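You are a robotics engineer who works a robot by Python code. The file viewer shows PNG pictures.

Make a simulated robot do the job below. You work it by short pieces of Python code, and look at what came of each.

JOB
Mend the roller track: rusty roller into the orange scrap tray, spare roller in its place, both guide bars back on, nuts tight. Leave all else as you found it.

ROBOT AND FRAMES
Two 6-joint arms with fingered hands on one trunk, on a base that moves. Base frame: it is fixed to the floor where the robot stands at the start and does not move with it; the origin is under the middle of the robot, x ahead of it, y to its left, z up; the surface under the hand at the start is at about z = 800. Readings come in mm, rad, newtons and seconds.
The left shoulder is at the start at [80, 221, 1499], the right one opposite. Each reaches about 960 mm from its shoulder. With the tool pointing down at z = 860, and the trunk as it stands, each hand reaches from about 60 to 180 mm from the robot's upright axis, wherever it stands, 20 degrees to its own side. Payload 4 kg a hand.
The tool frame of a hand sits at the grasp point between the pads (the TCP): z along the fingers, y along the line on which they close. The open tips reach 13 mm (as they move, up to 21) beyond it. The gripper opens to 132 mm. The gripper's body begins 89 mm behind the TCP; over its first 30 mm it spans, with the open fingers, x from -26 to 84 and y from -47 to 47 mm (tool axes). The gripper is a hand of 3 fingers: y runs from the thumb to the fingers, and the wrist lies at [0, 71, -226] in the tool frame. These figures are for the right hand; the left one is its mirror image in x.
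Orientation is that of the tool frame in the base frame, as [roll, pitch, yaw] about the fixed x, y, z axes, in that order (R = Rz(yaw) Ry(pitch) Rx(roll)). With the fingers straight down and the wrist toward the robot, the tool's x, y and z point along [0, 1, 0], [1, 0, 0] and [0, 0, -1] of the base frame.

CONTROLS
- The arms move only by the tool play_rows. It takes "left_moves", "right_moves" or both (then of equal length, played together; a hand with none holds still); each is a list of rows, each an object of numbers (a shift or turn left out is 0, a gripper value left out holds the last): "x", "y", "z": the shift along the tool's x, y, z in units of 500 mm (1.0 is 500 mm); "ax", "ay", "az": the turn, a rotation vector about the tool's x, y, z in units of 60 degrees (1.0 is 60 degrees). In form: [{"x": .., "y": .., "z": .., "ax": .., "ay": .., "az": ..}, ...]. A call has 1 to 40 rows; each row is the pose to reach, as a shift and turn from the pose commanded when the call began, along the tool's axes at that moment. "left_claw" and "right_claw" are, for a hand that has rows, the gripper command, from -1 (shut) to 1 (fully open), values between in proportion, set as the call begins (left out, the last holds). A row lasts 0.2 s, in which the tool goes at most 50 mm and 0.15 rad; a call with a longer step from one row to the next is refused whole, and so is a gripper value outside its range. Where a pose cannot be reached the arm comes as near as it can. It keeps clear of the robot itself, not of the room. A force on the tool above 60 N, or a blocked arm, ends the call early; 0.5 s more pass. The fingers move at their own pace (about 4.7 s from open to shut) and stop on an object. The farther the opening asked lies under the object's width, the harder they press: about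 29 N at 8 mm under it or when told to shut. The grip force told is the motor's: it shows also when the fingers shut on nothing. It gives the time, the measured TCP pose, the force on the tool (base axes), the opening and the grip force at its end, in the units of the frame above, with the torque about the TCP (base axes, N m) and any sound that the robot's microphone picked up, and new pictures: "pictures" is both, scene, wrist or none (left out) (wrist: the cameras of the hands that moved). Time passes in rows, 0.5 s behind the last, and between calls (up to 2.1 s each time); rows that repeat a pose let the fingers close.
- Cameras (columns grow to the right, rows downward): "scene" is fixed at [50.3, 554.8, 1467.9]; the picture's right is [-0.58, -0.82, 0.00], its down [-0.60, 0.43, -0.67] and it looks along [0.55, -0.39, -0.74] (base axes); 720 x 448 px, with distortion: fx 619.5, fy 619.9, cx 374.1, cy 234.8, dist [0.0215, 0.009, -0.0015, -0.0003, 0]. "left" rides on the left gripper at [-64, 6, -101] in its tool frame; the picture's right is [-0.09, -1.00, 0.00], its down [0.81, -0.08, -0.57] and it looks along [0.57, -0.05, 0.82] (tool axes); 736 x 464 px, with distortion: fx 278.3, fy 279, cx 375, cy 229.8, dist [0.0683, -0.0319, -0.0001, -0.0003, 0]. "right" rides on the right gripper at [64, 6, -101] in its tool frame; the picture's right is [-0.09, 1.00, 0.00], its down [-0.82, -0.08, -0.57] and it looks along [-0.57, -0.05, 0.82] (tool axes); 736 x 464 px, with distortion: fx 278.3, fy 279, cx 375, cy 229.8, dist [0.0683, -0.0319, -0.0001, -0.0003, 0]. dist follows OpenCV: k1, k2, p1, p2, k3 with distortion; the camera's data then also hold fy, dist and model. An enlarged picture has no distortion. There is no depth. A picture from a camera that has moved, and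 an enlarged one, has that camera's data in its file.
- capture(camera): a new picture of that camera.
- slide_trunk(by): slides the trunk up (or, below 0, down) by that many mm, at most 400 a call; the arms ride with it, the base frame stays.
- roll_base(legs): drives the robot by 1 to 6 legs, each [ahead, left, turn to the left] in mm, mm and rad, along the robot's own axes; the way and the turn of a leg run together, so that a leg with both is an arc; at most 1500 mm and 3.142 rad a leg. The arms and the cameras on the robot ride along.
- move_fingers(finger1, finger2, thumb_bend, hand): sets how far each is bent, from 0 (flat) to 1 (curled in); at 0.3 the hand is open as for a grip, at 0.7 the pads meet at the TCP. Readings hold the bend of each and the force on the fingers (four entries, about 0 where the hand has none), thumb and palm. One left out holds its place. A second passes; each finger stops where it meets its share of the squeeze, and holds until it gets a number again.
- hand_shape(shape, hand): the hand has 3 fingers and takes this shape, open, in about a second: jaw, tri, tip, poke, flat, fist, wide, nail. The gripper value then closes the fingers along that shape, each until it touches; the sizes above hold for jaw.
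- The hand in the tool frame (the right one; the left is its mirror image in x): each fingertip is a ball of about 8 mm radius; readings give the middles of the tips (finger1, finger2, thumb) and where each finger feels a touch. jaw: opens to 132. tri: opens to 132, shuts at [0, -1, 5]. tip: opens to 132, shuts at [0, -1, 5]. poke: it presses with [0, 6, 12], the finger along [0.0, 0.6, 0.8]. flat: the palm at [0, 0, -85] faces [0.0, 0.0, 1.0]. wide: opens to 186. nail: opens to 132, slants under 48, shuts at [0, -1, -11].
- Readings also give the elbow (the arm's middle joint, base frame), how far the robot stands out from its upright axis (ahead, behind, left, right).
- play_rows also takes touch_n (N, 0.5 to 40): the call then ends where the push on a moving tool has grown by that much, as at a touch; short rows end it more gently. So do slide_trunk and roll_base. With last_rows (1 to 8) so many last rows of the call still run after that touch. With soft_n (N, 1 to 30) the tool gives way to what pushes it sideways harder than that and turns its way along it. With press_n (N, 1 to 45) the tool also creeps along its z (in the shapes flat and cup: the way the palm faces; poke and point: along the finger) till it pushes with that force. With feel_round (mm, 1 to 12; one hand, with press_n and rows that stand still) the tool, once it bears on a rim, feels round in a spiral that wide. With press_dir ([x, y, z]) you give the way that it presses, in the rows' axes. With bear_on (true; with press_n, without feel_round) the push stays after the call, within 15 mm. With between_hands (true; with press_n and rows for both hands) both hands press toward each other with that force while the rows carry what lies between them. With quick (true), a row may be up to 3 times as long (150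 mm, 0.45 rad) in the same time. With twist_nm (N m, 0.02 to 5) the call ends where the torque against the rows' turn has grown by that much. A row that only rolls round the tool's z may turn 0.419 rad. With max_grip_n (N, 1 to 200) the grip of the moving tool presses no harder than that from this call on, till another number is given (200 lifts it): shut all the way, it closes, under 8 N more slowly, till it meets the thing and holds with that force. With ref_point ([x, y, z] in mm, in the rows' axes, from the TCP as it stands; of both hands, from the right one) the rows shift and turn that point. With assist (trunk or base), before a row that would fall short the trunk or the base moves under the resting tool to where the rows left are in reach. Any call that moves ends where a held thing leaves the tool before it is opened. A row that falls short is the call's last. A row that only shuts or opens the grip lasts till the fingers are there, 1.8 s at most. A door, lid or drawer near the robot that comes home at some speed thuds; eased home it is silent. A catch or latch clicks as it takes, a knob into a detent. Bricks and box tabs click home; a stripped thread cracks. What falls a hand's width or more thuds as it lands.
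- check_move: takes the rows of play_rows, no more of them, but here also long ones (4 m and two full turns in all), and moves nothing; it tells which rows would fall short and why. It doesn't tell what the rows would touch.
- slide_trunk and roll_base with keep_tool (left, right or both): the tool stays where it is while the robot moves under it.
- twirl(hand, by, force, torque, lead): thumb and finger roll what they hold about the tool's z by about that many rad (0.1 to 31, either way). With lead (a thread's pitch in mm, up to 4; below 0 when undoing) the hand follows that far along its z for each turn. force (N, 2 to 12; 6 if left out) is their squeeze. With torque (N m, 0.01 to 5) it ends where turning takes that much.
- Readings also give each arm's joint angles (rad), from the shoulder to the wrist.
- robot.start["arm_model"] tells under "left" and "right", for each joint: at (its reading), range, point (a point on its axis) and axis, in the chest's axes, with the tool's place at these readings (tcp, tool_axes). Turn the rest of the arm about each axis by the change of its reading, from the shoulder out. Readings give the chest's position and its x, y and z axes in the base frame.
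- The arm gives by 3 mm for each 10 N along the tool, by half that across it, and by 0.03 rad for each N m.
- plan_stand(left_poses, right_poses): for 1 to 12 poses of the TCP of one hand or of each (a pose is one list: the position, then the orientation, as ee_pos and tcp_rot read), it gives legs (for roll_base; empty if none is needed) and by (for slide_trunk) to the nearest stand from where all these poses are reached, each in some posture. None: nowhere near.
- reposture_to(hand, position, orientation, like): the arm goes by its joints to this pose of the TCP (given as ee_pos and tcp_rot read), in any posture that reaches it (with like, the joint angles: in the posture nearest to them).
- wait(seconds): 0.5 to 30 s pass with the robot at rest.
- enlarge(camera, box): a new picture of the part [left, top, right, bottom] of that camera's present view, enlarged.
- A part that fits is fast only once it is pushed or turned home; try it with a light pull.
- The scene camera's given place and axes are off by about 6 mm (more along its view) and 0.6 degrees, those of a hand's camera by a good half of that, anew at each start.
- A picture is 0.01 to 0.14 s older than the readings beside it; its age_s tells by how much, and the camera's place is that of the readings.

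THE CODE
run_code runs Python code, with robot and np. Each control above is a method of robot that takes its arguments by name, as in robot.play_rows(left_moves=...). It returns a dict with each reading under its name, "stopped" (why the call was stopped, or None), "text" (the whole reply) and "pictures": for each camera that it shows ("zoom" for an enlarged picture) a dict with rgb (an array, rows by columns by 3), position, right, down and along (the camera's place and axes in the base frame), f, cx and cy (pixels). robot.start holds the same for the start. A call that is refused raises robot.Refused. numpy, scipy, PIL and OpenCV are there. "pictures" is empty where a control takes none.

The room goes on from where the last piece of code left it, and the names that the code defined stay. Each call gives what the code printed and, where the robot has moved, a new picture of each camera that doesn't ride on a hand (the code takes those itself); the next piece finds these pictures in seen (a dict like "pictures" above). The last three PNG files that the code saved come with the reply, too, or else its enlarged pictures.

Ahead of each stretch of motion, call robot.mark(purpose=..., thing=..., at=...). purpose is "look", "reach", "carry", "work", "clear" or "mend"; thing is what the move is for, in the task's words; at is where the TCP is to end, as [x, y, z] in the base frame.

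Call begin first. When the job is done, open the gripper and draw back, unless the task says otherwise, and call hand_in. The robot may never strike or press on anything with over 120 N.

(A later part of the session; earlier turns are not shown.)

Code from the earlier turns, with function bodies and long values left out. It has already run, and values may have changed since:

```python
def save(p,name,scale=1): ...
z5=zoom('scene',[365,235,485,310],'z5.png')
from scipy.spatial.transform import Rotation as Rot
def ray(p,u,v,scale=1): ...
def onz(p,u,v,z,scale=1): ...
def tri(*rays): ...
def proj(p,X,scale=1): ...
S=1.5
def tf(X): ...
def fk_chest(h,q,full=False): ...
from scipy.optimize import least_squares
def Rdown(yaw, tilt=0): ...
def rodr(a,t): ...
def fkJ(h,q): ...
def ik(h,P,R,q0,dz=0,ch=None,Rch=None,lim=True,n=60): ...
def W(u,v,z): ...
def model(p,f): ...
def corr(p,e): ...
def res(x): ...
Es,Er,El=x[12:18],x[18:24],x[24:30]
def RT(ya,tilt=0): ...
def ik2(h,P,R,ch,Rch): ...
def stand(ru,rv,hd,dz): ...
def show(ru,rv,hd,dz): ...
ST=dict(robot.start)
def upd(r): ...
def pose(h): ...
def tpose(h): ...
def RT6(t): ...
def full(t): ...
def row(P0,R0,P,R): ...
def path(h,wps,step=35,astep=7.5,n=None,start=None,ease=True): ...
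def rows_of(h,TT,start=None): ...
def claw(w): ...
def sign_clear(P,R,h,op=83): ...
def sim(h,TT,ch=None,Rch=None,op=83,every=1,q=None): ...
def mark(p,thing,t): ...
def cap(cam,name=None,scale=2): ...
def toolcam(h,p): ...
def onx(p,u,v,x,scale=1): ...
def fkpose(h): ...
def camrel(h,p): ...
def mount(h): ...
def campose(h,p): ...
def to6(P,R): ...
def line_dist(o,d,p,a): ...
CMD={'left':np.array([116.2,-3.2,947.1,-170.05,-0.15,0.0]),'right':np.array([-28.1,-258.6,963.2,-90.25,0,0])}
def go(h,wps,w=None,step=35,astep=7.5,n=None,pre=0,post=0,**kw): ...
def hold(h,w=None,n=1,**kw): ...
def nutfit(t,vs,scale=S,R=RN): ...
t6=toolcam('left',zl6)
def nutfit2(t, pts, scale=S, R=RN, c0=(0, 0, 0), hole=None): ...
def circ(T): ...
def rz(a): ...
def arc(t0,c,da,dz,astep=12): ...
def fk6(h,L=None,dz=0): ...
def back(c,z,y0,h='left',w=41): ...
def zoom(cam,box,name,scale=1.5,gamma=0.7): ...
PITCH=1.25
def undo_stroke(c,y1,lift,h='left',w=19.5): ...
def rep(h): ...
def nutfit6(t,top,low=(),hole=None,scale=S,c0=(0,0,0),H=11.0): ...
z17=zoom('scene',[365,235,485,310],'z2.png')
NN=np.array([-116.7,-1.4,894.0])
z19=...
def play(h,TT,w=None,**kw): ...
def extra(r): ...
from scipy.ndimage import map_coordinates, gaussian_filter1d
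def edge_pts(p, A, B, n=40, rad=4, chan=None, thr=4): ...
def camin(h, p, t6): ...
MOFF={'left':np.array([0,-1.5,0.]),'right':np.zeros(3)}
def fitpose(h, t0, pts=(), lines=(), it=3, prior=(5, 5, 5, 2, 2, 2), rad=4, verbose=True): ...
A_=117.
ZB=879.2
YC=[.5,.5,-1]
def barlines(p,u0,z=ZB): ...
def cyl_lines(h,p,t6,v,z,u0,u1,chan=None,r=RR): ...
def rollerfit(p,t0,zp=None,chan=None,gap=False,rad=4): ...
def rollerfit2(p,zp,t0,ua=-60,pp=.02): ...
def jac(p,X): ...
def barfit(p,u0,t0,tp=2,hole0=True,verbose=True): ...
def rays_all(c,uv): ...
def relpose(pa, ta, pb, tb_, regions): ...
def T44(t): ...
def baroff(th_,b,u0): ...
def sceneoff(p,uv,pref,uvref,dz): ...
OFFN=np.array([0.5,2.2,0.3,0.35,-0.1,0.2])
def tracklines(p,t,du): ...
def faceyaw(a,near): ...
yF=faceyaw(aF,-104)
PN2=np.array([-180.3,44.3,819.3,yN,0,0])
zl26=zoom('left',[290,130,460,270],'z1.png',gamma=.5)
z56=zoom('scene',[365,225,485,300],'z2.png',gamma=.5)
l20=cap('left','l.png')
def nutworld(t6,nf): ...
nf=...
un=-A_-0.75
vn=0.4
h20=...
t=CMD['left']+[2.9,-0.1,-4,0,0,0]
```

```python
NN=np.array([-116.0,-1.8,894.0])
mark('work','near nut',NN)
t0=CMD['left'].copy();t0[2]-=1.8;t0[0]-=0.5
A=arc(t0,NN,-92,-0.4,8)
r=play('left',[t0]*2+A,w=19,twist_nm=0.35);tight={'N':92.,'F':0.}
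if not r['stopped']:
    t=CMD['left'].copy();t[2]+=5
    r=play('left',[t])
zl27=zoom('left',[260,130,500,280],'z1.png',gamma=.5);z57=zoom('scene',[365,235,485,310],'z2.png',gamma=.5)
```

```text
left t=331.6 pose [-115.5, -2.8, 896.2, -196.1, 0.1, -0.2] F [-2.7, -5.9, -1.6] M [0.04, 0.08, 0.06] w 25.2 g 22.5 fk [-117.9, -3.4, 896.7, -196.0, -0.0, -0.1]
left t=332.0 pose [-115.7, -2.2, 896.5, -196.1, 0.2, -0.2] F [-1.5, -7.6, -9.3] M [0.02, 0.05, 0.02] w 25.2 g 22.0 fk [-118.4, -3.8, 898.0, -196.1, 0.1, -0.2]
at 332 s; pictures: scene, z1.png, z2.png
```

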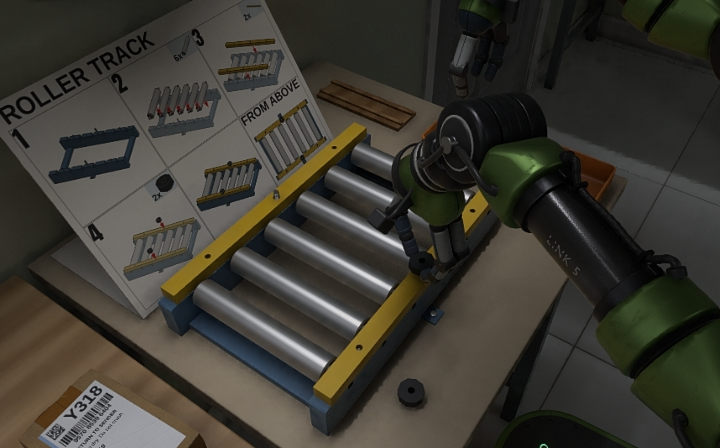

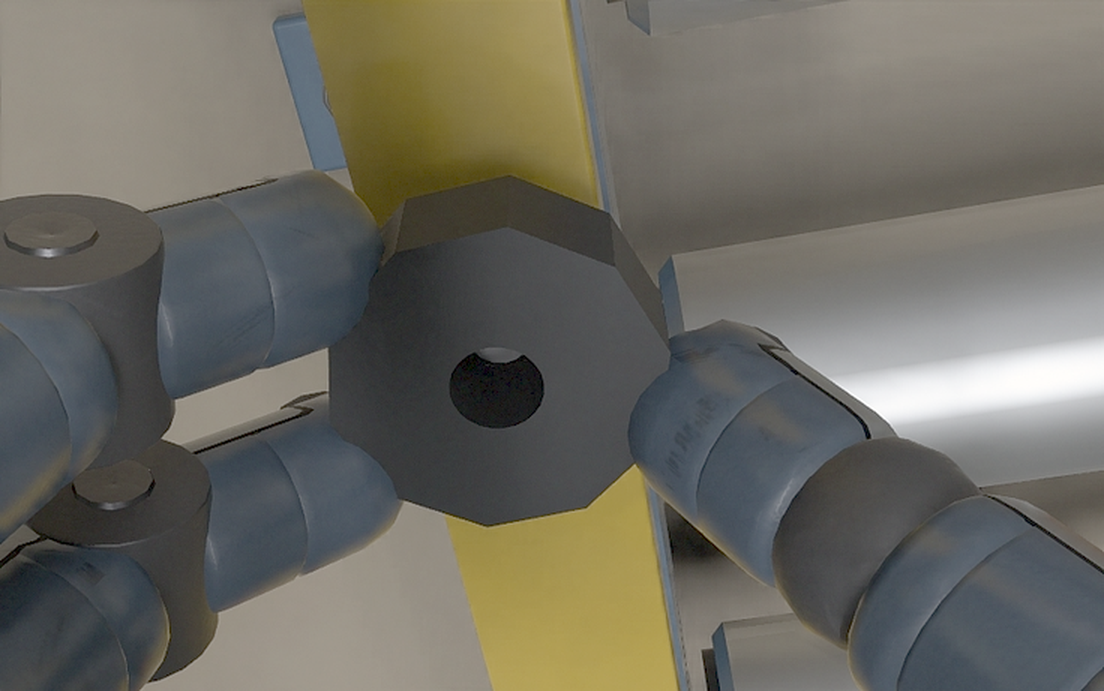

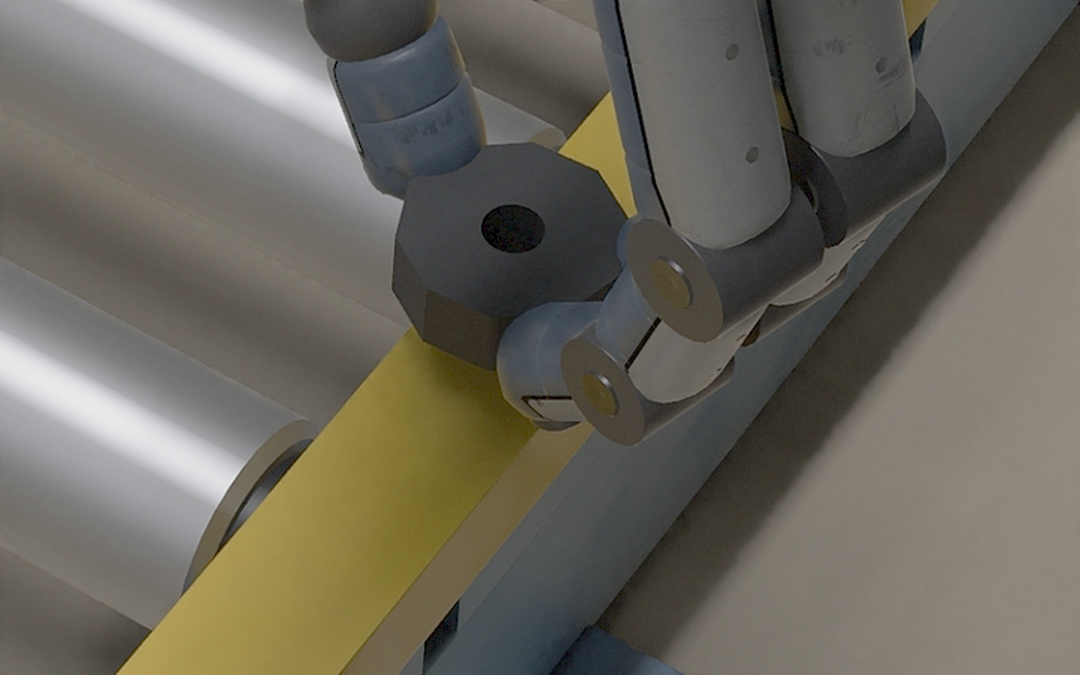

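```python
NN=np.array([-116.4,-2.5,890.8])
for i in range(13):
    r=back(NN,NN[2]+PITCH*(1440-tight['N'])/360,-100)
    if r['stopped']:break
    t0=CMD['left'].copy();A=arc(t0,NN,-96,0,14)
    for t in A:t[2]-=0.3
    r=play('left',[t0]*3+A,w=20,twist_nm=0.3)
    if r['stopped']:break
    tight['N']+=96
    if np.linalg.norm(r['left_wrist_force'])>12:break
print(tight)
zl27=zoom('left',[260,130,500,280],'z1.png',gamma=.5);z57=zoom('scene',[365,235,485,310],'z2.png',gamma=.5)
```

```text
left t=334.7 pose [-115.0, -0.8, 895.7, -100.1, -0.2, -0.1] F [-0.1, 0.4, -0.9] M [-0.05, -0.02, 0.0] w 40.3 g 0.2 fk [-118.0, -2.3, 896.6, -100.1, -0.2, -0.2]
left t=338.1 pose [-115.8, -2.1, 894.6, -196.2, 0.1, 0.1] F [-5.4, -3.4, 0.5] M [-0.01, 0.05, 0.03] w 24.7 g 16.5 fk [-117.8, -2.6, 895.8, -196.2, -0.1, 0.1]
left t=342.0 pose [-115.1, -0.1, 895.2, -100.0, -0.1, -0.2] F [-0.2, 0.8, -0.1] M [-0.02, -0.0, 0.03] w 42.4 g 0.0 fk [-117.7, -1.8, 896.8, -100.0, -0.1, -0.4]
left t=345.7 pose [-116.2, -1.9, 894.8, -196.1, 0.1, 0.4] F [-4.0, -5.0, 0.1] M [-0.01, 0.08, 0.04] w 24.8 g 17.5 fk [-119.1, -2.0, 895.2, -196.0, 0.0, 0.3]
left t=349.6 pose [-115.2, -1.0, 896.4, -100.0, -0.4, 0.1] F [0.5, 0.6, 0.2] M [0.05, 0.0, -0.02] w 41.4 g 0.1 fk [-118.0, -1.9, 897.2, -100.0, -0.4, -0.2]
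left t=353.2 pose [-115.9, -2.5, 894.2, -195.8, -0.0, 0.0] F [-4.2, -4.6, -0.4] M [0.02, 0.1, 0.0] w 26.1 g 23.1 fk [-118.1, -3.9, 894.9, -195.8, -0.2, -0.1]
left t=357.6 pose [-115.8, -1.2, 894.0, -100.3, 0.0, -0.1] F [-1.0, 1.1, -0.6] M [0.0, -0.05, 0.04] w 41.2 g 0.0 fk [-118.9, -1.4, 895.3, -100.2, -0.1, -0.2]
left t=361.2 pose [-116.4, -2.8, 894.4, -196.2, 0.0, -0.2] F [-2.9, -1.6, 0.5] M [-0.04, 0.07, 0.04] w 25.4 g 20.0 fk [-118.3, -2.8, 894.4, -196.3, -0.2, 0.0]
left t=364.7 pose [-115.9, -0.3, 895.6, -99.9, -0.1, -0.2] F [-0.5, -0.4, -0.1] M [0.02, -0.01, -0.01] w 41.4 g 0.0 fk [-118.9, -1.5, 895.5, -99.9, -0.2, -0.4]
left t=368.0 pose [-115.1, -0.6, 895.4, -196.2, -0.3, -0.1] F [-1.8, -2.4, 0.4] M [0.01, 0.07, 0.03] w 24.2 g 17.5 fk [-117.9, -1.8, 895.1, -196.1, -0.3, 0.0]
left t=371.6 pose [-114.6, 0.1, 894.5, -100.2, -0.2, -0.1] F [0.2, -0.1, 0.0] M [0.02, -0.02, 0.03] w 41.4 g 0.1 fk [-118.6, -1.6, 895.3, -100.1, -0.3, -0.2]
left t=375.0 pose [-116.4, -2.5, 891.6, -196.1, 0.0, -0.2] F [-3.2, -2.9, -0.5] M [-0.01, 0.09, 0.04] w 26.3 g 24.3 fk [-118.4, -2.6, 893.0, -196.1, -0.1, -0.0]
left t=379.1 pose [-113.8, -0.6, 894.0, -100.0, -0.3, -0.2] F [0.8, -0.4, -0.5] M [-0.0, -0.04, 0.02] w 41.7 g 0.1 fk [-118.2, -1.2, 894.6, -100.0, -0.3, -0.3]
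left t=382.8 pose [-116.4, -2.2, 893.9, -196.3, 0.0, 0.0] F [-2.9, -2.9, -0.9] M [-0.02, 0.03, 0.04] w 26.5 g 23.9 fk [-118.3, -2.7, 893.7, -196.4, -0.2, 0.0]
left t=386.3 pose [-116.0, 1.0, 894.0, -100.2, -0.1, -0.3] F [0.2, -0.1, 0.5] M [-0.0, -0.01, 0.02] w 41.2 g 0.1 fk [-118.6, -1.3, 894.4, -100.1, -0.2, -0.6]
left t=389.9 pose [-116.0, -0.3, 892.3, -196.1, -0.0, 0.0] F [-4.0, 0.1, -0.7] M [0.05, 0.1, 0.0] w 27.1 g 25.4 fk [-117.9, -2.1, 892.4, -196.1, -0.0, 0.1]
left t=393.6 pose [-115.1, -0.3, 893.2, -100.3, 0.1, -0.1] F [-1.2, -0.7, 0.4] M [0.0, 0.0, 0.01] w 42.4 g 0.1 fk [-117.7, -2.0, 894.2, -100.0, 0.1, -0.1]
left t=397.2 pose [-115.4, -1.9, 891.9, -196.0, -0.1, 0.1] F [-1.7, -5.3, -0.3] M [0.0, 0.09, 0.05] w 26.3 g 22.3 fk [-119.7, -2.9, 892.4, -196.0, -0.1, 0.0]
left t=401.6 pose [-115.8, -0.1, 893.5, -99.9, 0.0, -0.1] F [0.4, -0.1, 0.2] M [0.0, 0.01, 0.0] w 41.8 g 0.1 fk [-119.4, -1.5, 894.2, -100.0, 0.0, -0.1]
left t=405.1 pose [-115.3, -2.6, 891.8, -196.5, -0.1, -0.1] F [-2.6, -2.0, -0.4] M [0.07, 0.09, 0.02] w 26.8 g 25.5 fk [-118.5, -2.9, 892.6, -196.5, -0.1, -0.0]
left t=408.8 pose [-115.1, -1.6, 894.0, -99.9, 0.0, -0.5] F [0.1, 0.9, 0.1] M [-0.03, 0.01, -0.02] w 41.8 g 0.1 fk [-118.2, -2.6, 893.6, -99.8, -0.1, -0.5]
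left t=412.4 pose [-115.6, -1.6, 891.8, -196.1, 0.2, 0.2] F [-5.0, -2.7, 1.1] M [0.02, 0.08, 0.01] w 25.1 g 19.5 fk [-119.0, -2.5, 892.1, -196.1, 0.2, 0.2]
left t=416.4 pose [-115.1, -1.1, 893.3, -99.8, -0.2, 0.0] F [-0.4, -0.1, -0.5] M [0.03, -0.0, 0.02] w 42.1 g 0.0 fk [-118.7, -1.4, 893.8, -99.9, -0.4, -0.1]
left t=420.0 pose [-116.3, -4.5, 891.5, -196.0, 0.1, -0.2] F [-4.8, -6.3, 0.1] M [0.0, 0.09, 0.04] w 27.7 g 27.5 fk [-118.1, -3.3, 892.4, -195.9, -0.1, -0.2]
left t=424.8 pose [-116.1, 0.0, 893.0, -100.1, 0.1, -0.3] F [0.8, 0.0, -0.3] M [-0.03, 0.01, -0.04] w 40.8 g 0.1 fk [-118.6, -1.6, 893.6, -100.0, -0.0, -0.3]
left t=428.4 pose [-115.8, -1.7, 891.7, -196.3, 0.0, -0.3] F [-2.8, -3.2, 0.3] M [0.02, 0.14, 0.07] w 26.6 g 23.6 fk [-117.0, -2.7, 893.3, -196.2, -0.2, -0.2]
{'N': 1340.0, 'F': 0.0}
at 428 s; pictures: scene, z1.png, z2.png
```

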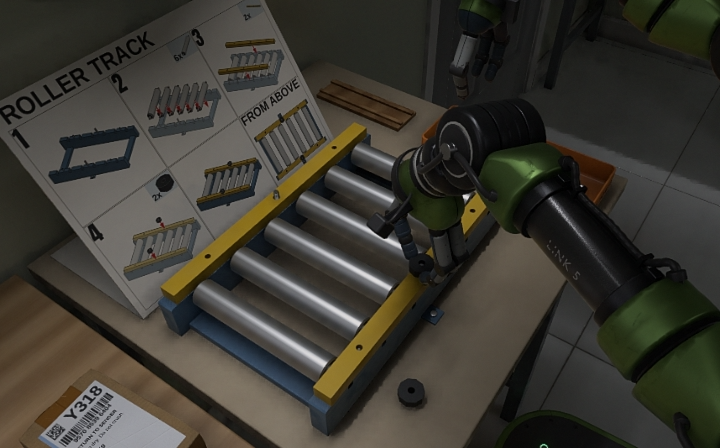

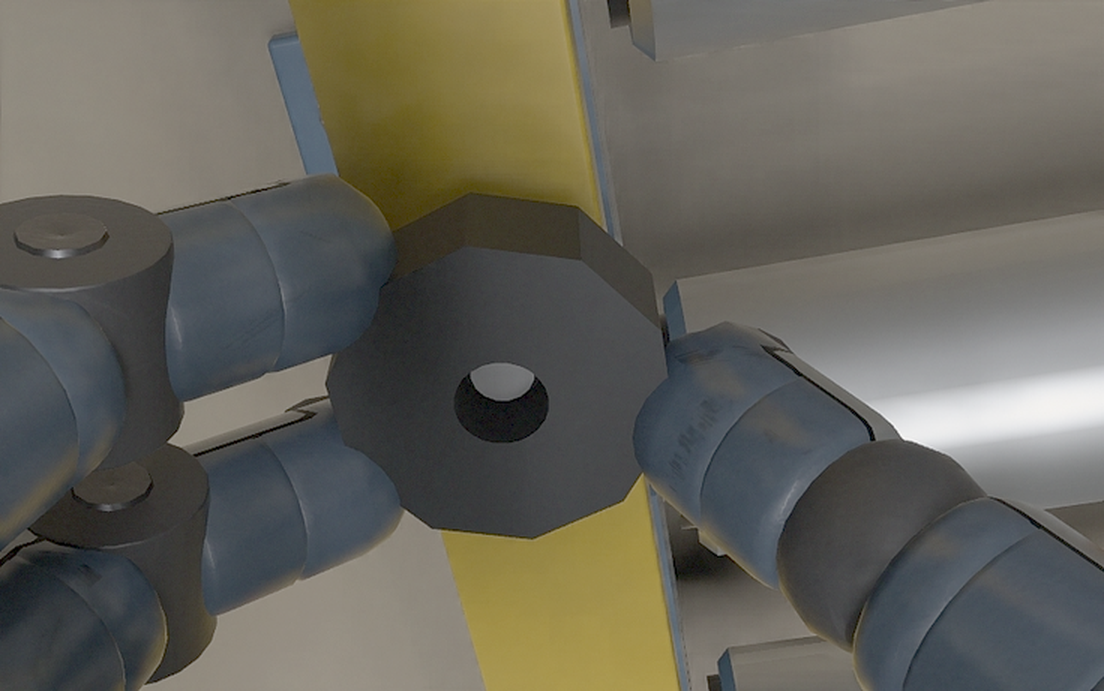

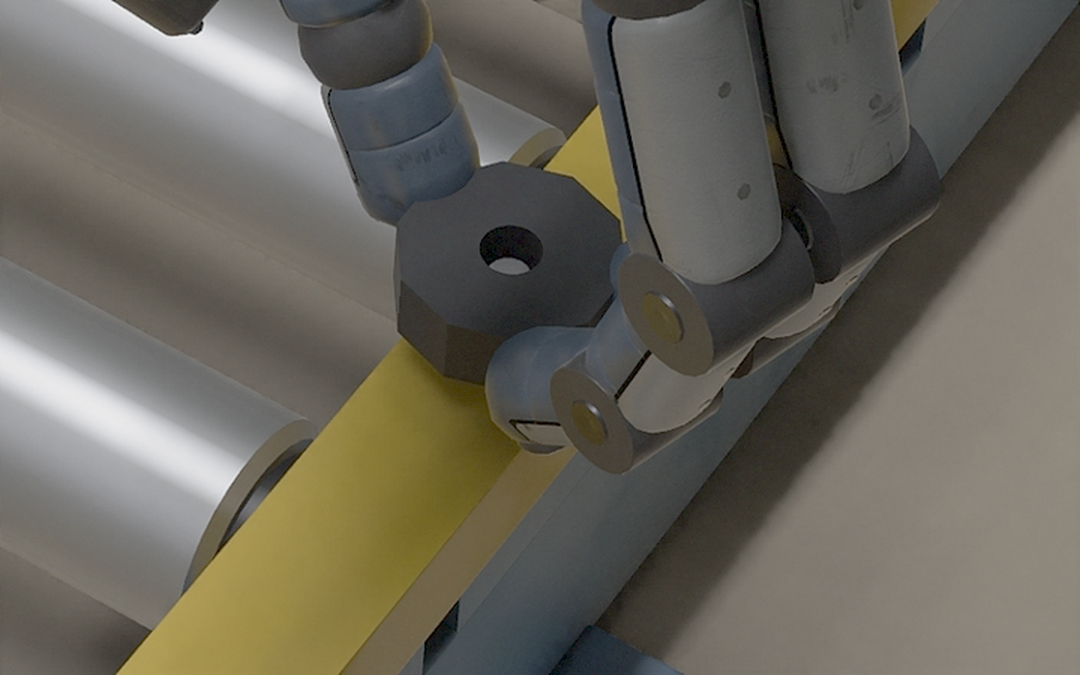

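```python
NN=np.array([-116.8,-2.7,891.0])
for i in range(3):
    r=back(NN,NN[2],-100)
    t0=CMD['left'].copy();A=arc(t0,NN,-96,-0.3,4.5)
    r=play('left',[t0]*4+A,w=15,twist_nm=0.3)
    tight['N']+=-100-tpose('left')[3]
    if r['stopped']:break
print(tight,r['text'][:420],ST['left_fingertips'])
zl28=zoom('left',[260,130,500,280],'z1.png',gamma=.5);z58=zoom('scene',[365,235,485,310],'z2.png',gamma=.5)
```

```text
left t=432.4 pose [-114.6, -0.0, 891.2, -100.1, 0.1, -0.1] F [-0.3, -0.3, 0.1] M [-0.04, -0.04, 0.0] w 40.9 g 0.1 fk [-118.0, -1.6, 892.4, -100.0, 0.1, -0.2]
left t=438.8 pose [-114.7, -1.7, 889.8, -196.1, 0.0, -0.2] F [-1.2, -7.1, -0.1] M [-0.01, 0.06, 0.04] w 26.9 g 29.1 fk [-117.7, -2.5, 891.4, -196.2, -0.1, -0.0]
left t=443.1 pose [-116.5, -0.3, 891.6, -100.0, -0.0, -0.3] F [0.4, -0.5, -0.5] M [0.01, -0.0, -0.01] w 41.5 g 0.0 fk [-120.1, -1.8, 892.0, -100.0, -0.2, -0.4]
STOPPED stopped in row 24 (left hand): the torque grew by the amount asked; the commanded pose is now the measured one
CMD [-115.    -3.7  889.7 -178.8    0.2    0.5]
left t=450.3 pose [-114.9, -1.8, 890.1, -178.8, 0.1, 0.1] F [0.3, -3.5, 0.2] M [0.01, 0.06, 0.15] w 26.4 g 29.5 fk [-118.3, -2.5, 890.8, -178.8, 0.0, 0.2]
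{'N': np.float64(1514.8858735650106), 'F': 0.0} clock: 450.3
left_ee_pos: [414.7, 219.0, 890.1]
left_tcp_rot: [3.139, 0.002, -1.199]
left_wrist_force: [1.5, -3.2, 0.2]
left_torque: [-0.01, 0.06, 0.15]
left_gripper_width: 26.4
left_gripper_force: 29.5
left_shape: jaw
left_bend: [0.63, 0.65, 0.62]
left_finger forces: [13.7, 16.2, 0.0, 0.1, 24.2, 0.1]
left_fingertips: [[-11.8, 19.9, 4.1], [12.3, 17.5, 4.5], [-0.4, -19.8, 2.6]]
left_touch: [[-7.5, 15.9, 4.6], [9.1, 12 [[-11.8, 19.9, 4.1], [12.3, 17.5, 4.5], [-0.4, -19.8, 2.6]]
at 450 s; pictures: scene, z1.png, z2.png
```

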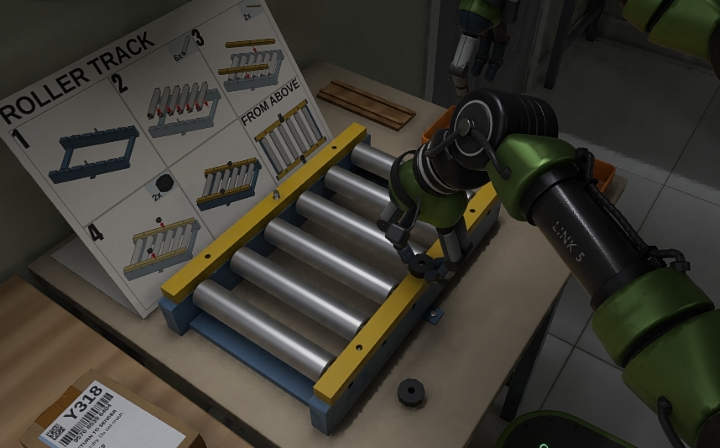

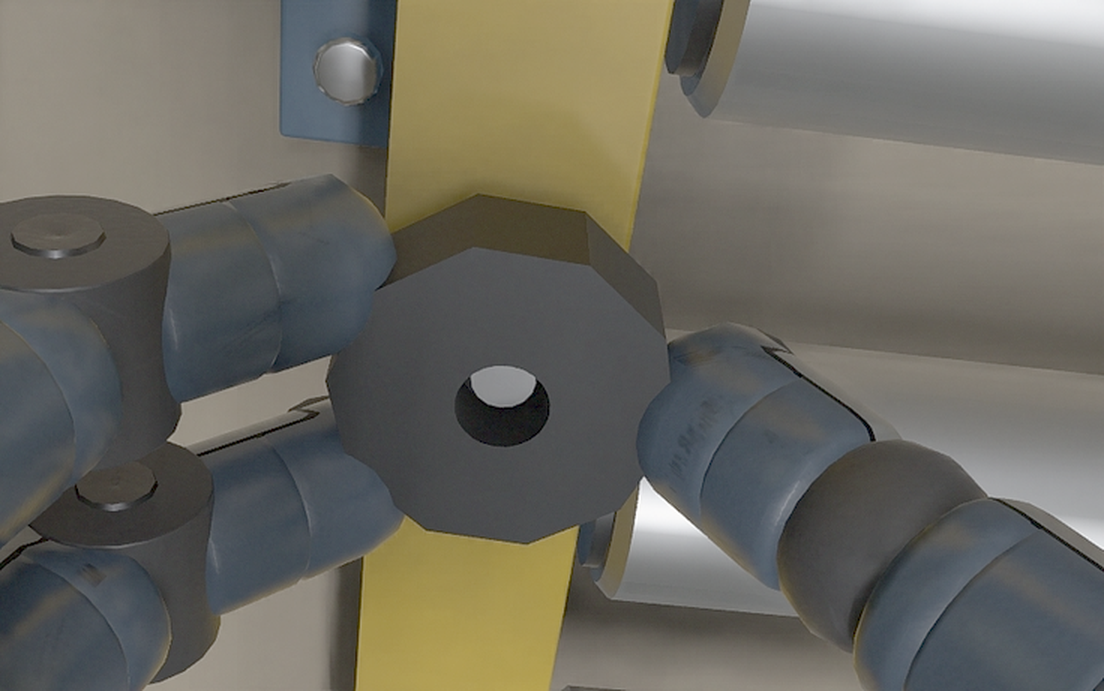

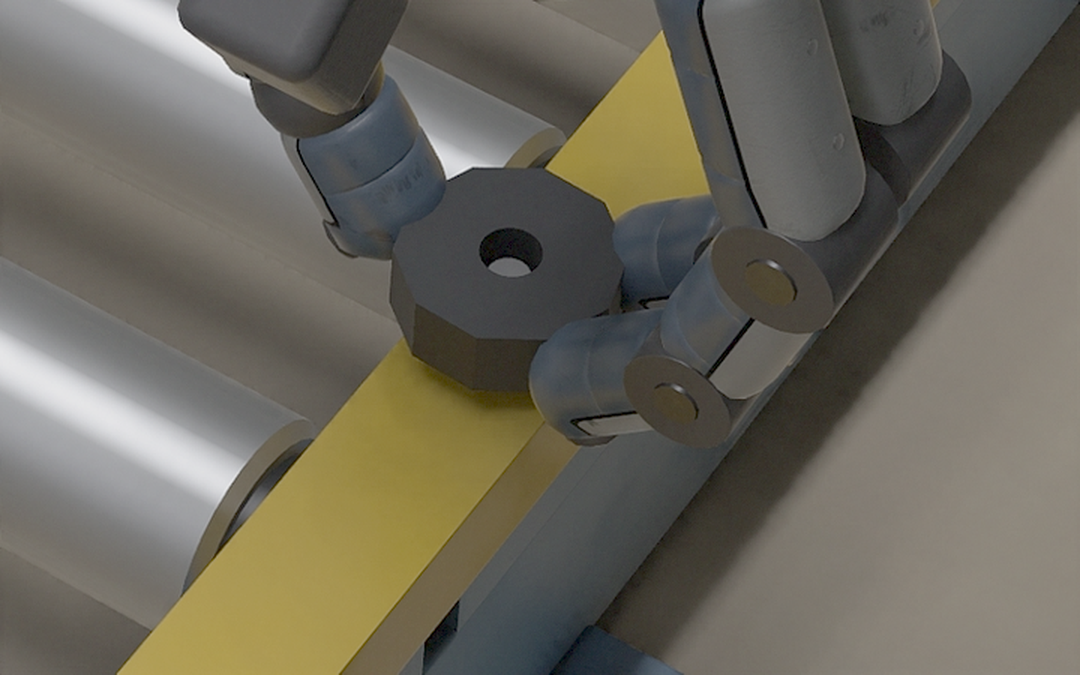

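```python
def holefit(p,uv,a,b,arcs=(150,390)):
    im=np.asarray(p['rgb'],float).mean(2);c=(np.array(uv)+.5)/S-.5;P=[]
    for an in np.radians(np.arange(*arcs,4)):
        d=np.array([a*np.cos(an),b*np.sin(an)])/S;s=np.linspace(.7,1.3,61);Q=c+s[:,None]*d
        g=gaussian_filter1d(map_coordinates(im,[Q[:,1],Q[:,0]],order=1),3,order=1);P.append(Q[np.argmax(g)])
    P=np.array(P);s=least_squares(lambda x:np.hypot((P[:,0]-x[0])/(a/S),(P[:,1]-x[1])/(b/S))-1,c,loss='soft_l1',f_scale=.02)
    return ((s.x+.5)*S-.5).round(2).tolist()
for n,p,uv in (('orig',z5,(511,251)),('orig2',z17,(511,251)),('1340',z57,(511,249.5)),('now',z58,(511,252)),('out',z19,(513,227))):print(n,holefit(p,uv,32,24.3))
f0=nutfit2(toolcam('left',zl28),[(474,247),(589,265),(527,544),(424,528),(326,380),(374,294)],hole=(502,405.5));print(f0)
t0=CMD['left'].copy()
r=play('left',[t0+[0,0,0,-k,0,0] for k in (1,2,3)],twist_nm=0.55)
zl29=zoom('left',[260,130,500,280],'z1.png',gamma=.5);z59=zoom('scene',[365,235,485,310],'z2.png',gamma=.5);print(holefit(z59,(511,252),32,24.3))
```

```text
orig [510.31, 250.98]
orig2 [510.31, 250.96]
1340 [510.46, 249.13]
now [510.2, 251.68]
out [512.4, 226.9]
([-1.38, 2.59, -3.34, -13.04], 1.08)
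left t=451.4 pose [-115.0, -2.0, 890.1, -181.5, 0.2, -0.3] F [-0.2, -4.5, 1.3] M [0.02, 0.06, 0.31] w 26.3 g 28.9 fk [-118.2, -2.6, 891.2, -181.5, 0.0, -0.3]
[510.19, 251.69]
at 451 s; pictures: scene, z1.png, z2.png
```

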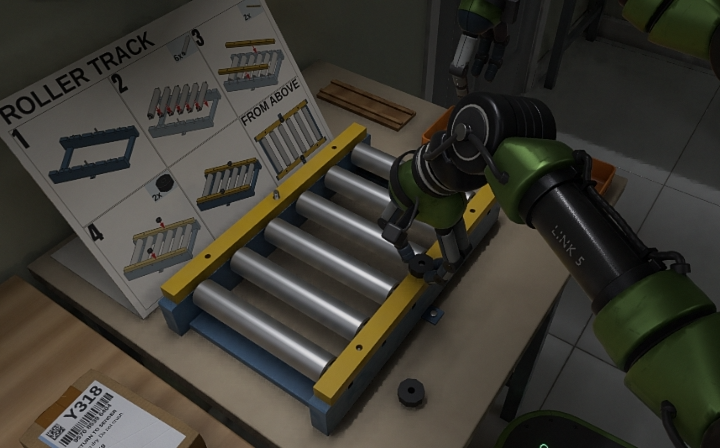

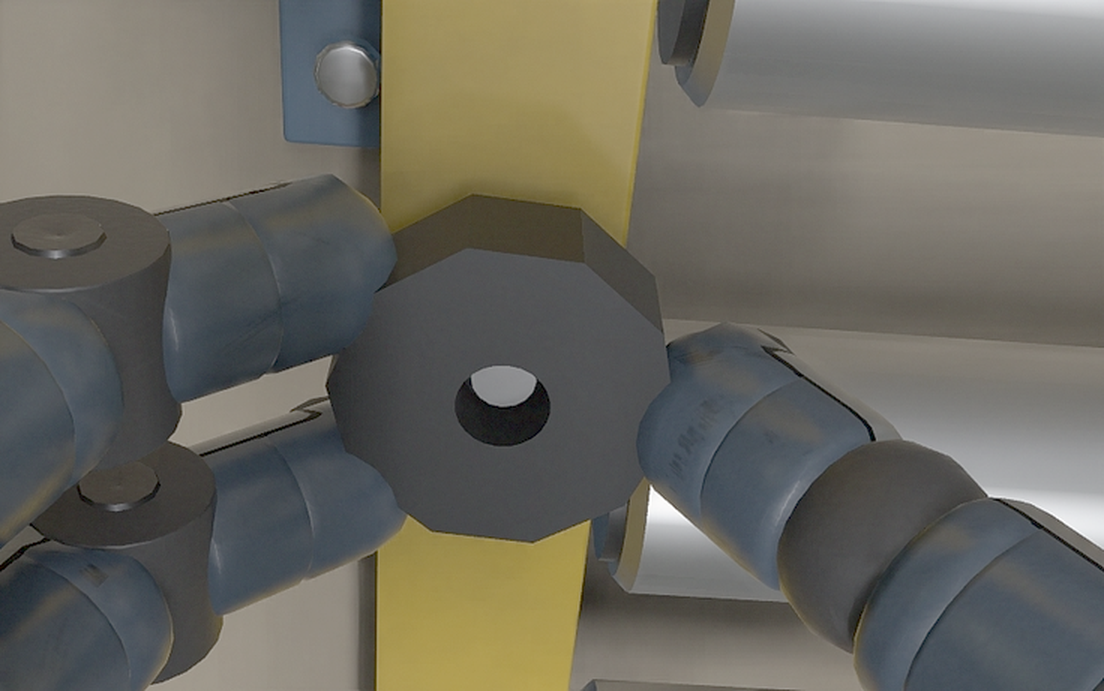

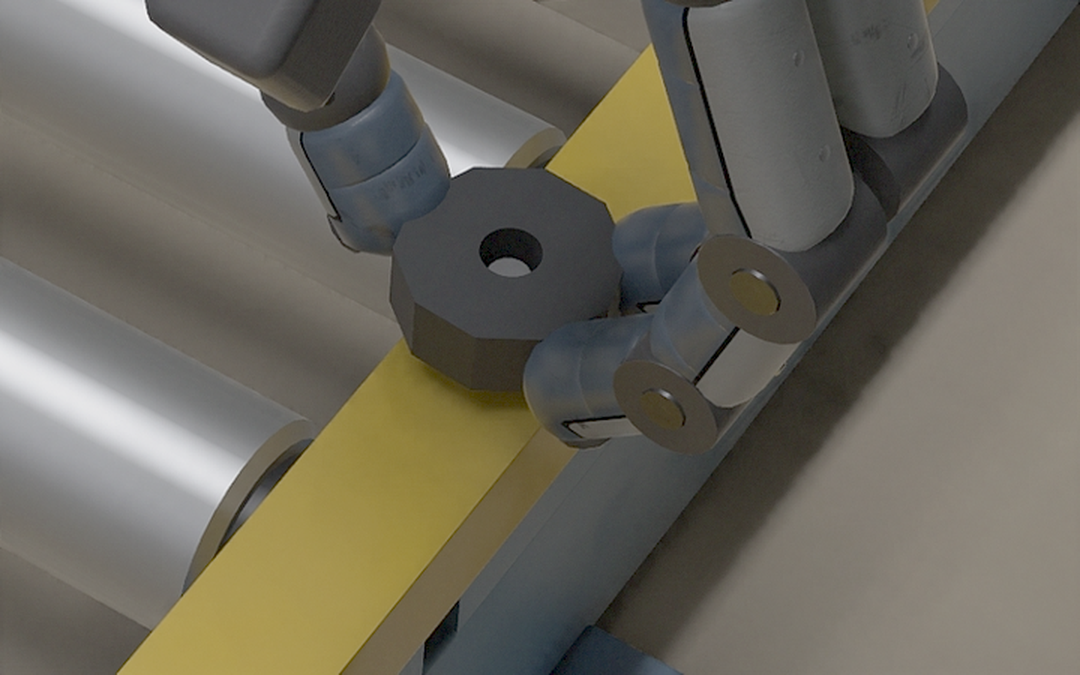

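```python
t0=CMD['left'].copy()
r=play('left',[t0+[0,0,0,-k,0,0] for k in (1.5,3,4.5,6)],twist_nm=0.35)
zl29=zoom('left',[260,130,500,280],'z1.png',gamma=.5);z59=zoom('scene',[365,235,485,310],'z2.png',gamma=.5);print(holefit(z59,(511,252),32,24.3))
```

```text
left t=452.5 pose [-115.3, -2.2, 890.0, -187.4, -0.1, -0.2] F [0.1, -6.3, -0.1] M [-0.04, -0.01, 0.39] w 26.7 g 29.3 fk [-118.8, -2.3, 890.8, -187.2, -0.2, -0.2]
[510.23, 251.78]
at 452 s; pictures: scene, z1.png, z2.png
```

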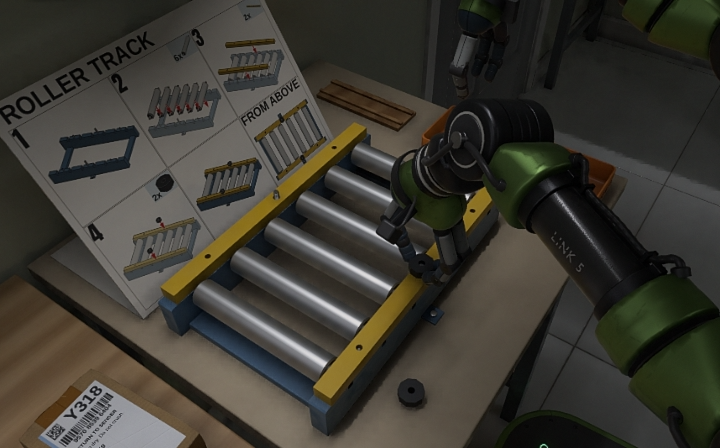

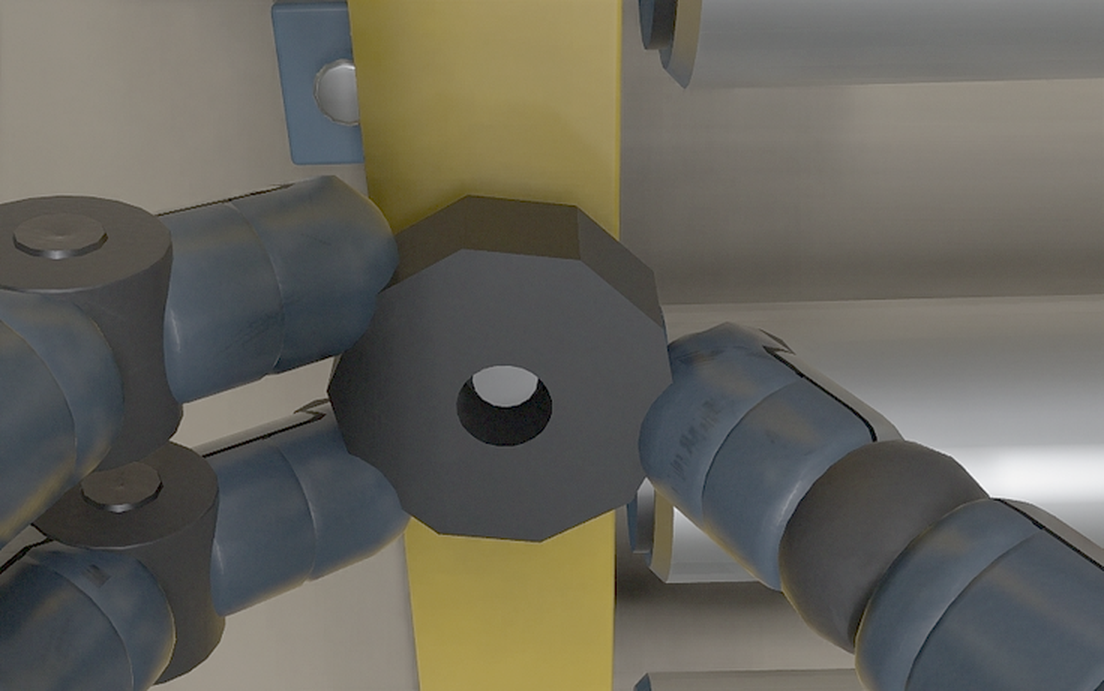

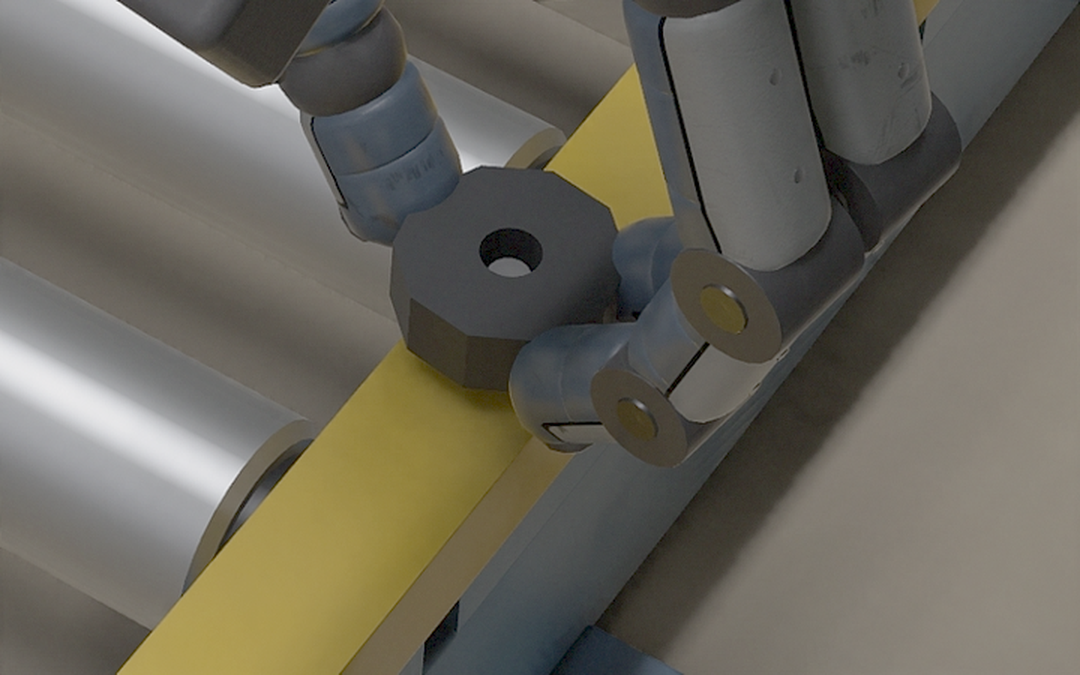

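```python
t0=CMD['left'].copy()
r=play('left',[t0+[0,0,0,-k,0,0] for k in (2,4,6,8,10)],twist_nm=0.25)
print([l for l in r['text'].split('\n') if 'sound' in l or 'heard' in l])
zl29=zoom('left',[260,130,500,280],'z1.png',gamma=.5);z60=zoom('scene',[365,235,485,310],'z2.png',gamma=.5);print(holefit(z60,(511,252),32,24.3))
```

```text
left t=453.8 pose [-115.5, -2.8, 889.6, -196.8, -0.1, -0.3] F [-3.2, -6.0, -0.7] M [-0.02, 0.03, 0.45] w 26.7 g 28.7 fk [-118.6, -2.8, 890.5, -196.7, -0.2, -0.2]
[]
[510.13, 251.77]
at 454 s; pictures: scene, z1.png, z2.png
```

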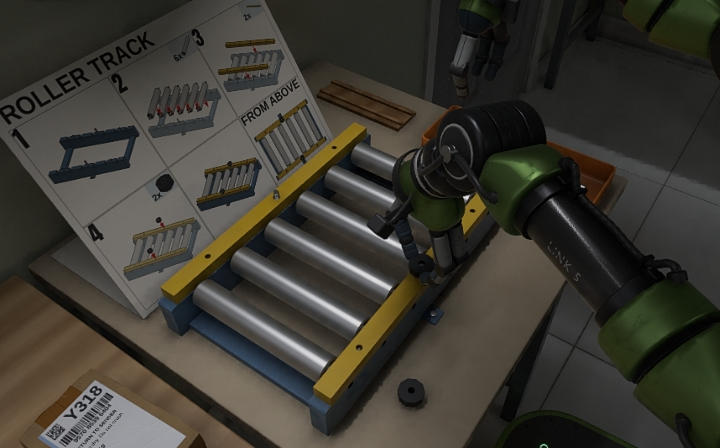

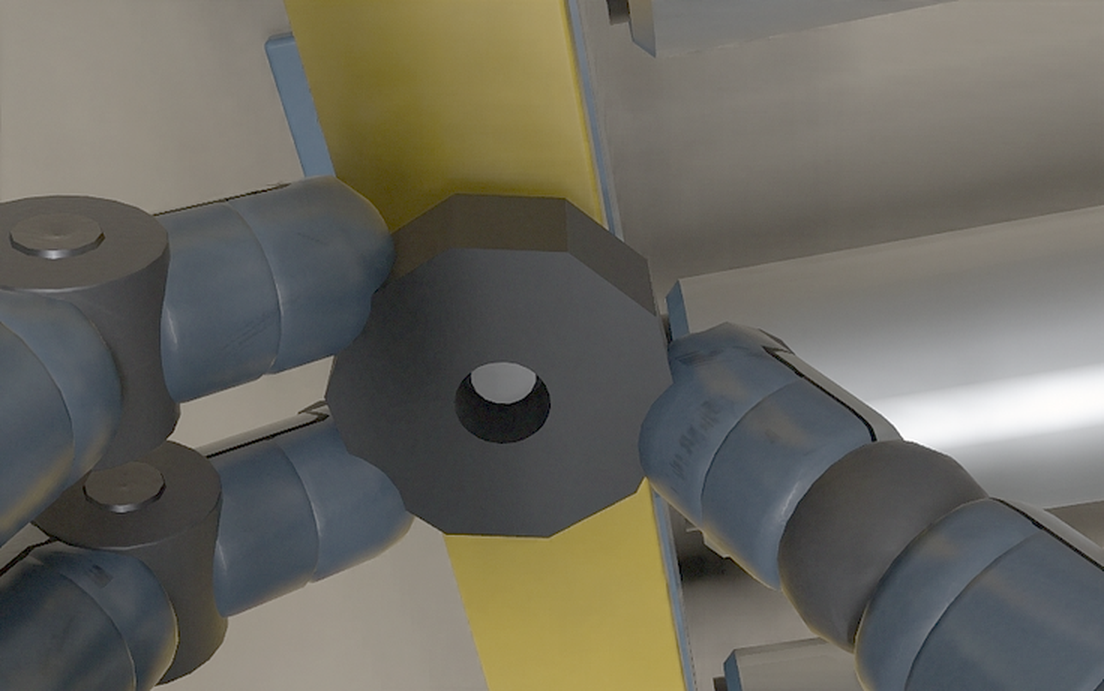

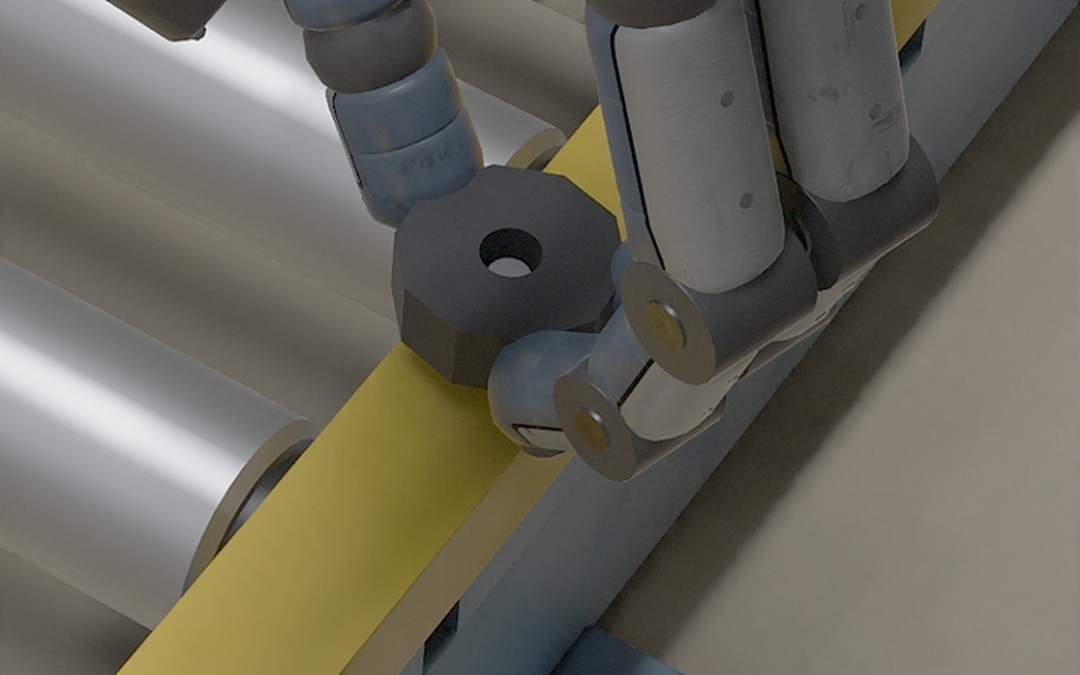

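```python
c=CMD['left'].copy();c[3]+=1
PF2=np.array([-179,115,818.6,yF,0,0])
mark('reach','far nut',PF2)
TT=path('left',[[c[0],c[1],916,c[3]+5],[-135,28,922,-165],[-174,98,897,yF-22],[*PF2[:2],850,yF-1],PF2],start=c,step=26,astep=8.0)
q=sim('left',TT,every=30)
r=play('left',[c]*4+list(TT),w=43)
zl30=zoom('left',[260,130,500,280],'z1.png');z61=zoom('scene',[365,235,485,310],'z2.png')
```

```text
0 [-115.    -3.7  902.2 -195.1    0.1    0.2] e=0 [-0.56, -0.31, 1.98, -0.19, -1.0, -2.85] sign 215
15 [-179.   115.   818.6  -96.1    0.     0. ] e=0 [-0.46, -0.32, 1.74, -0.66, -1.64, -1.24] sign 284
left t=459.2 pose [-180.9, 118.9, 817.9, -96.3, 0.7, -0.2] F [-0.9, -0.3, -0.2] M [-0.03, 0.02, -0.01] w 42.8 g 0.0 fk [-182.0, 117.3, 819.2, -96.2, 0.7, -0.4]
at 459 s; pictures: scene, z1.png, z2.png
```

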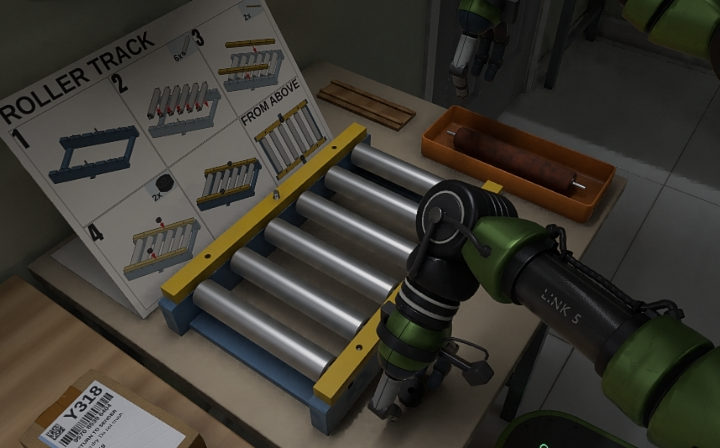

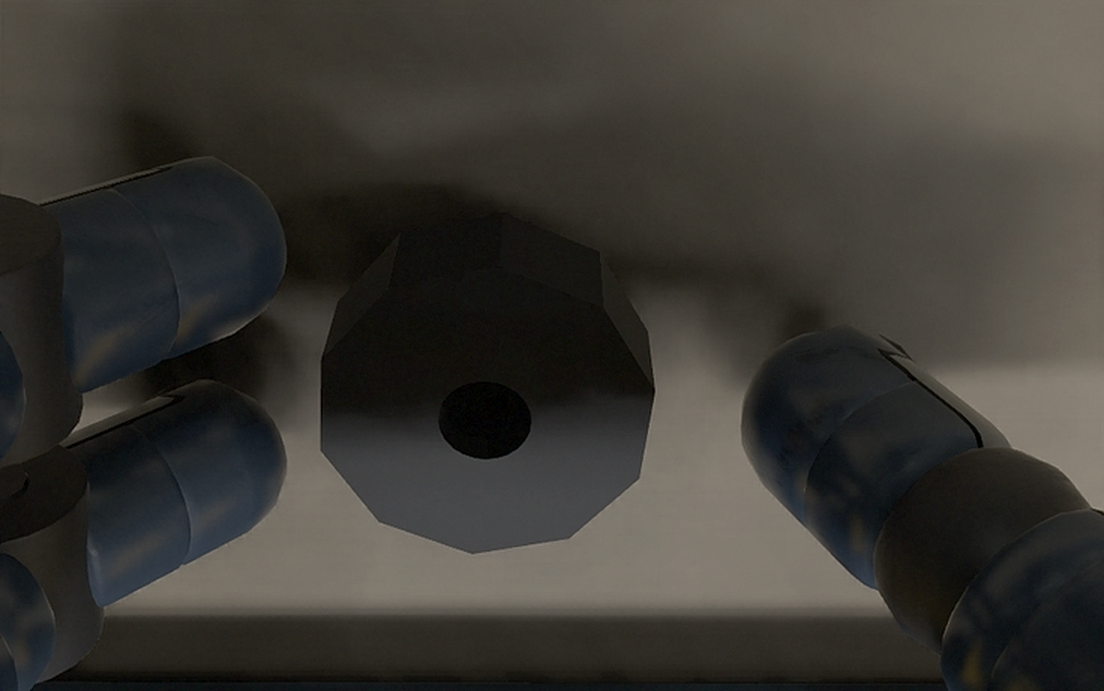

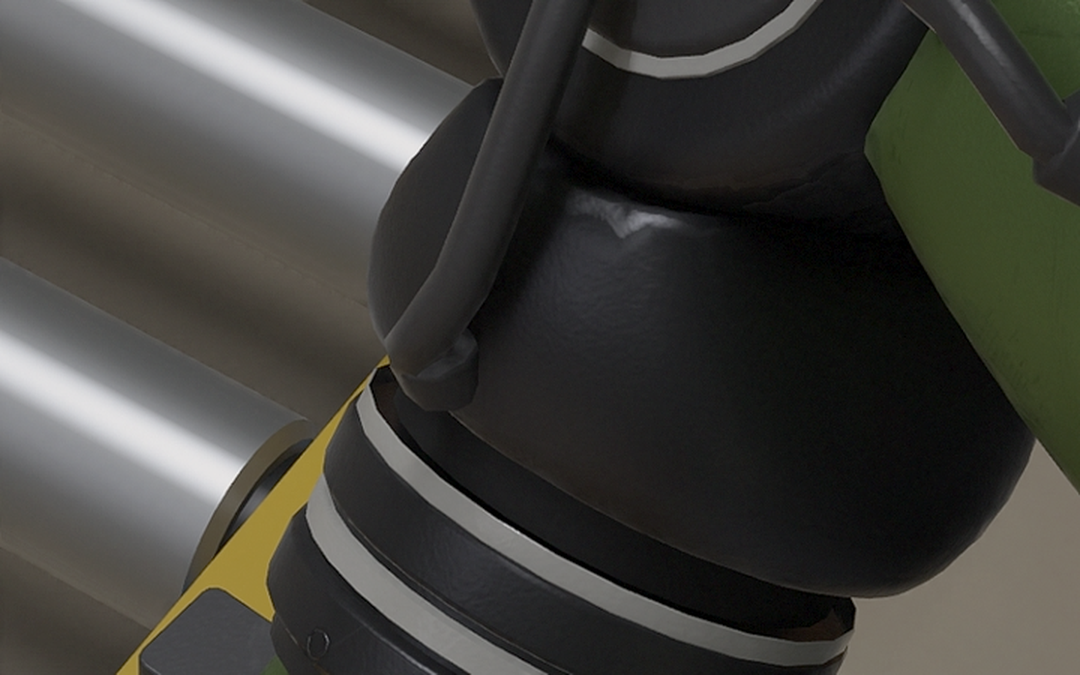

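```python
CMD['left']=np.array([-180.2,116.6,819.7,-96.3,0.72,-0.15])
PF3=np.array([-178.4,115.0,819.5,-96.1,0,0])
play('left',[PF3]*5,w=21.5);print(ST['left_fingertips'],ST['left_finger forces'])
NF=np.array([116.9,-1.6,894.3])
mark('carry','far nut',[*NF[:2],899])
if ST['left_gripper_force']>5:
    TT=path('left',[[*PF3[:2],845,-97],[-175,113,898,-104],[-120,95,918,-104],[75,12,922,-102],[*NF[:2],914,-100]],start=CMD['left'],step=30,astep=7);sim('left',TT,every=4)
    play('left',TT)
zl31=zoom('left',[290,130,460,270],'z1.png',gamma=.5);z62=zoom('scene',[215,145,335,220],'z2.png',gamma=.5);l21=cap('left','l.png')
```

```text
>> left_mean force [-0.13, -0.04, -0.1]
  >> right_mean force [-0.46, 0.11, -0.17]
left t=460.8 pose [-178.1, 116.4, 817.5, -95.8, -0.1, -0.2] F [0.3, -0.4, 0.4] M [0.0, 0.04, 0.01] w 26.8 g 13.6 fk [-179.7, 115.2, 819.0, -95.7, 0.0, -0.4]
[[-10.9, 20.6, 5.1], [11.0, 20.4, 5.3], [0.1, -20.0, 3.2]] [8.1, 6.6, 0.0, 0.0, 14.1, 0.0]
0 [-178.4  115.   833.8  -96.5    0.     0. ] e=0 [-0.46, -0.33, 1.79, -0.66, -1.68, -1.28] sign 291
4 [-131.9   99.1  916.7 -104.     0.     0. ] e=0 [-0.46, -0.24, 1.97, -0.71, -1.79, -1.55] sign 286
8 [ -26.2   55.1  921.1 -103.5    0.     0. ] e=0 [-0.45, 0.06, 1.67, -0.71, -1.8, -1.55] sign 193
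12 [  79.5   10.4  921.8 -101.9    0.     0. ] e=0 [-0.45, 0.39, 1.23, -0.69, -1.73, -1.46] sign 103
14 [ 116.9   -1.6  914.  -100.     0.     0. ] e=0 [-0.45, 0.54, 0.97, -0.68, -1.66, -1.37] sign 68
left t=464.4 pose [117.8, -2.5, 913.6, -100.1, -0.2, 0.3] F [-0.4, -0.5, 0.6] M [0.02, 0.02, 0.0] w 26.9 g 13.0 fk [113.3, -4.3, 914.5, -100.1, -0.2, 0.1]
at 464 s; pictures: scene, z1.png, z2.png, l.png
```

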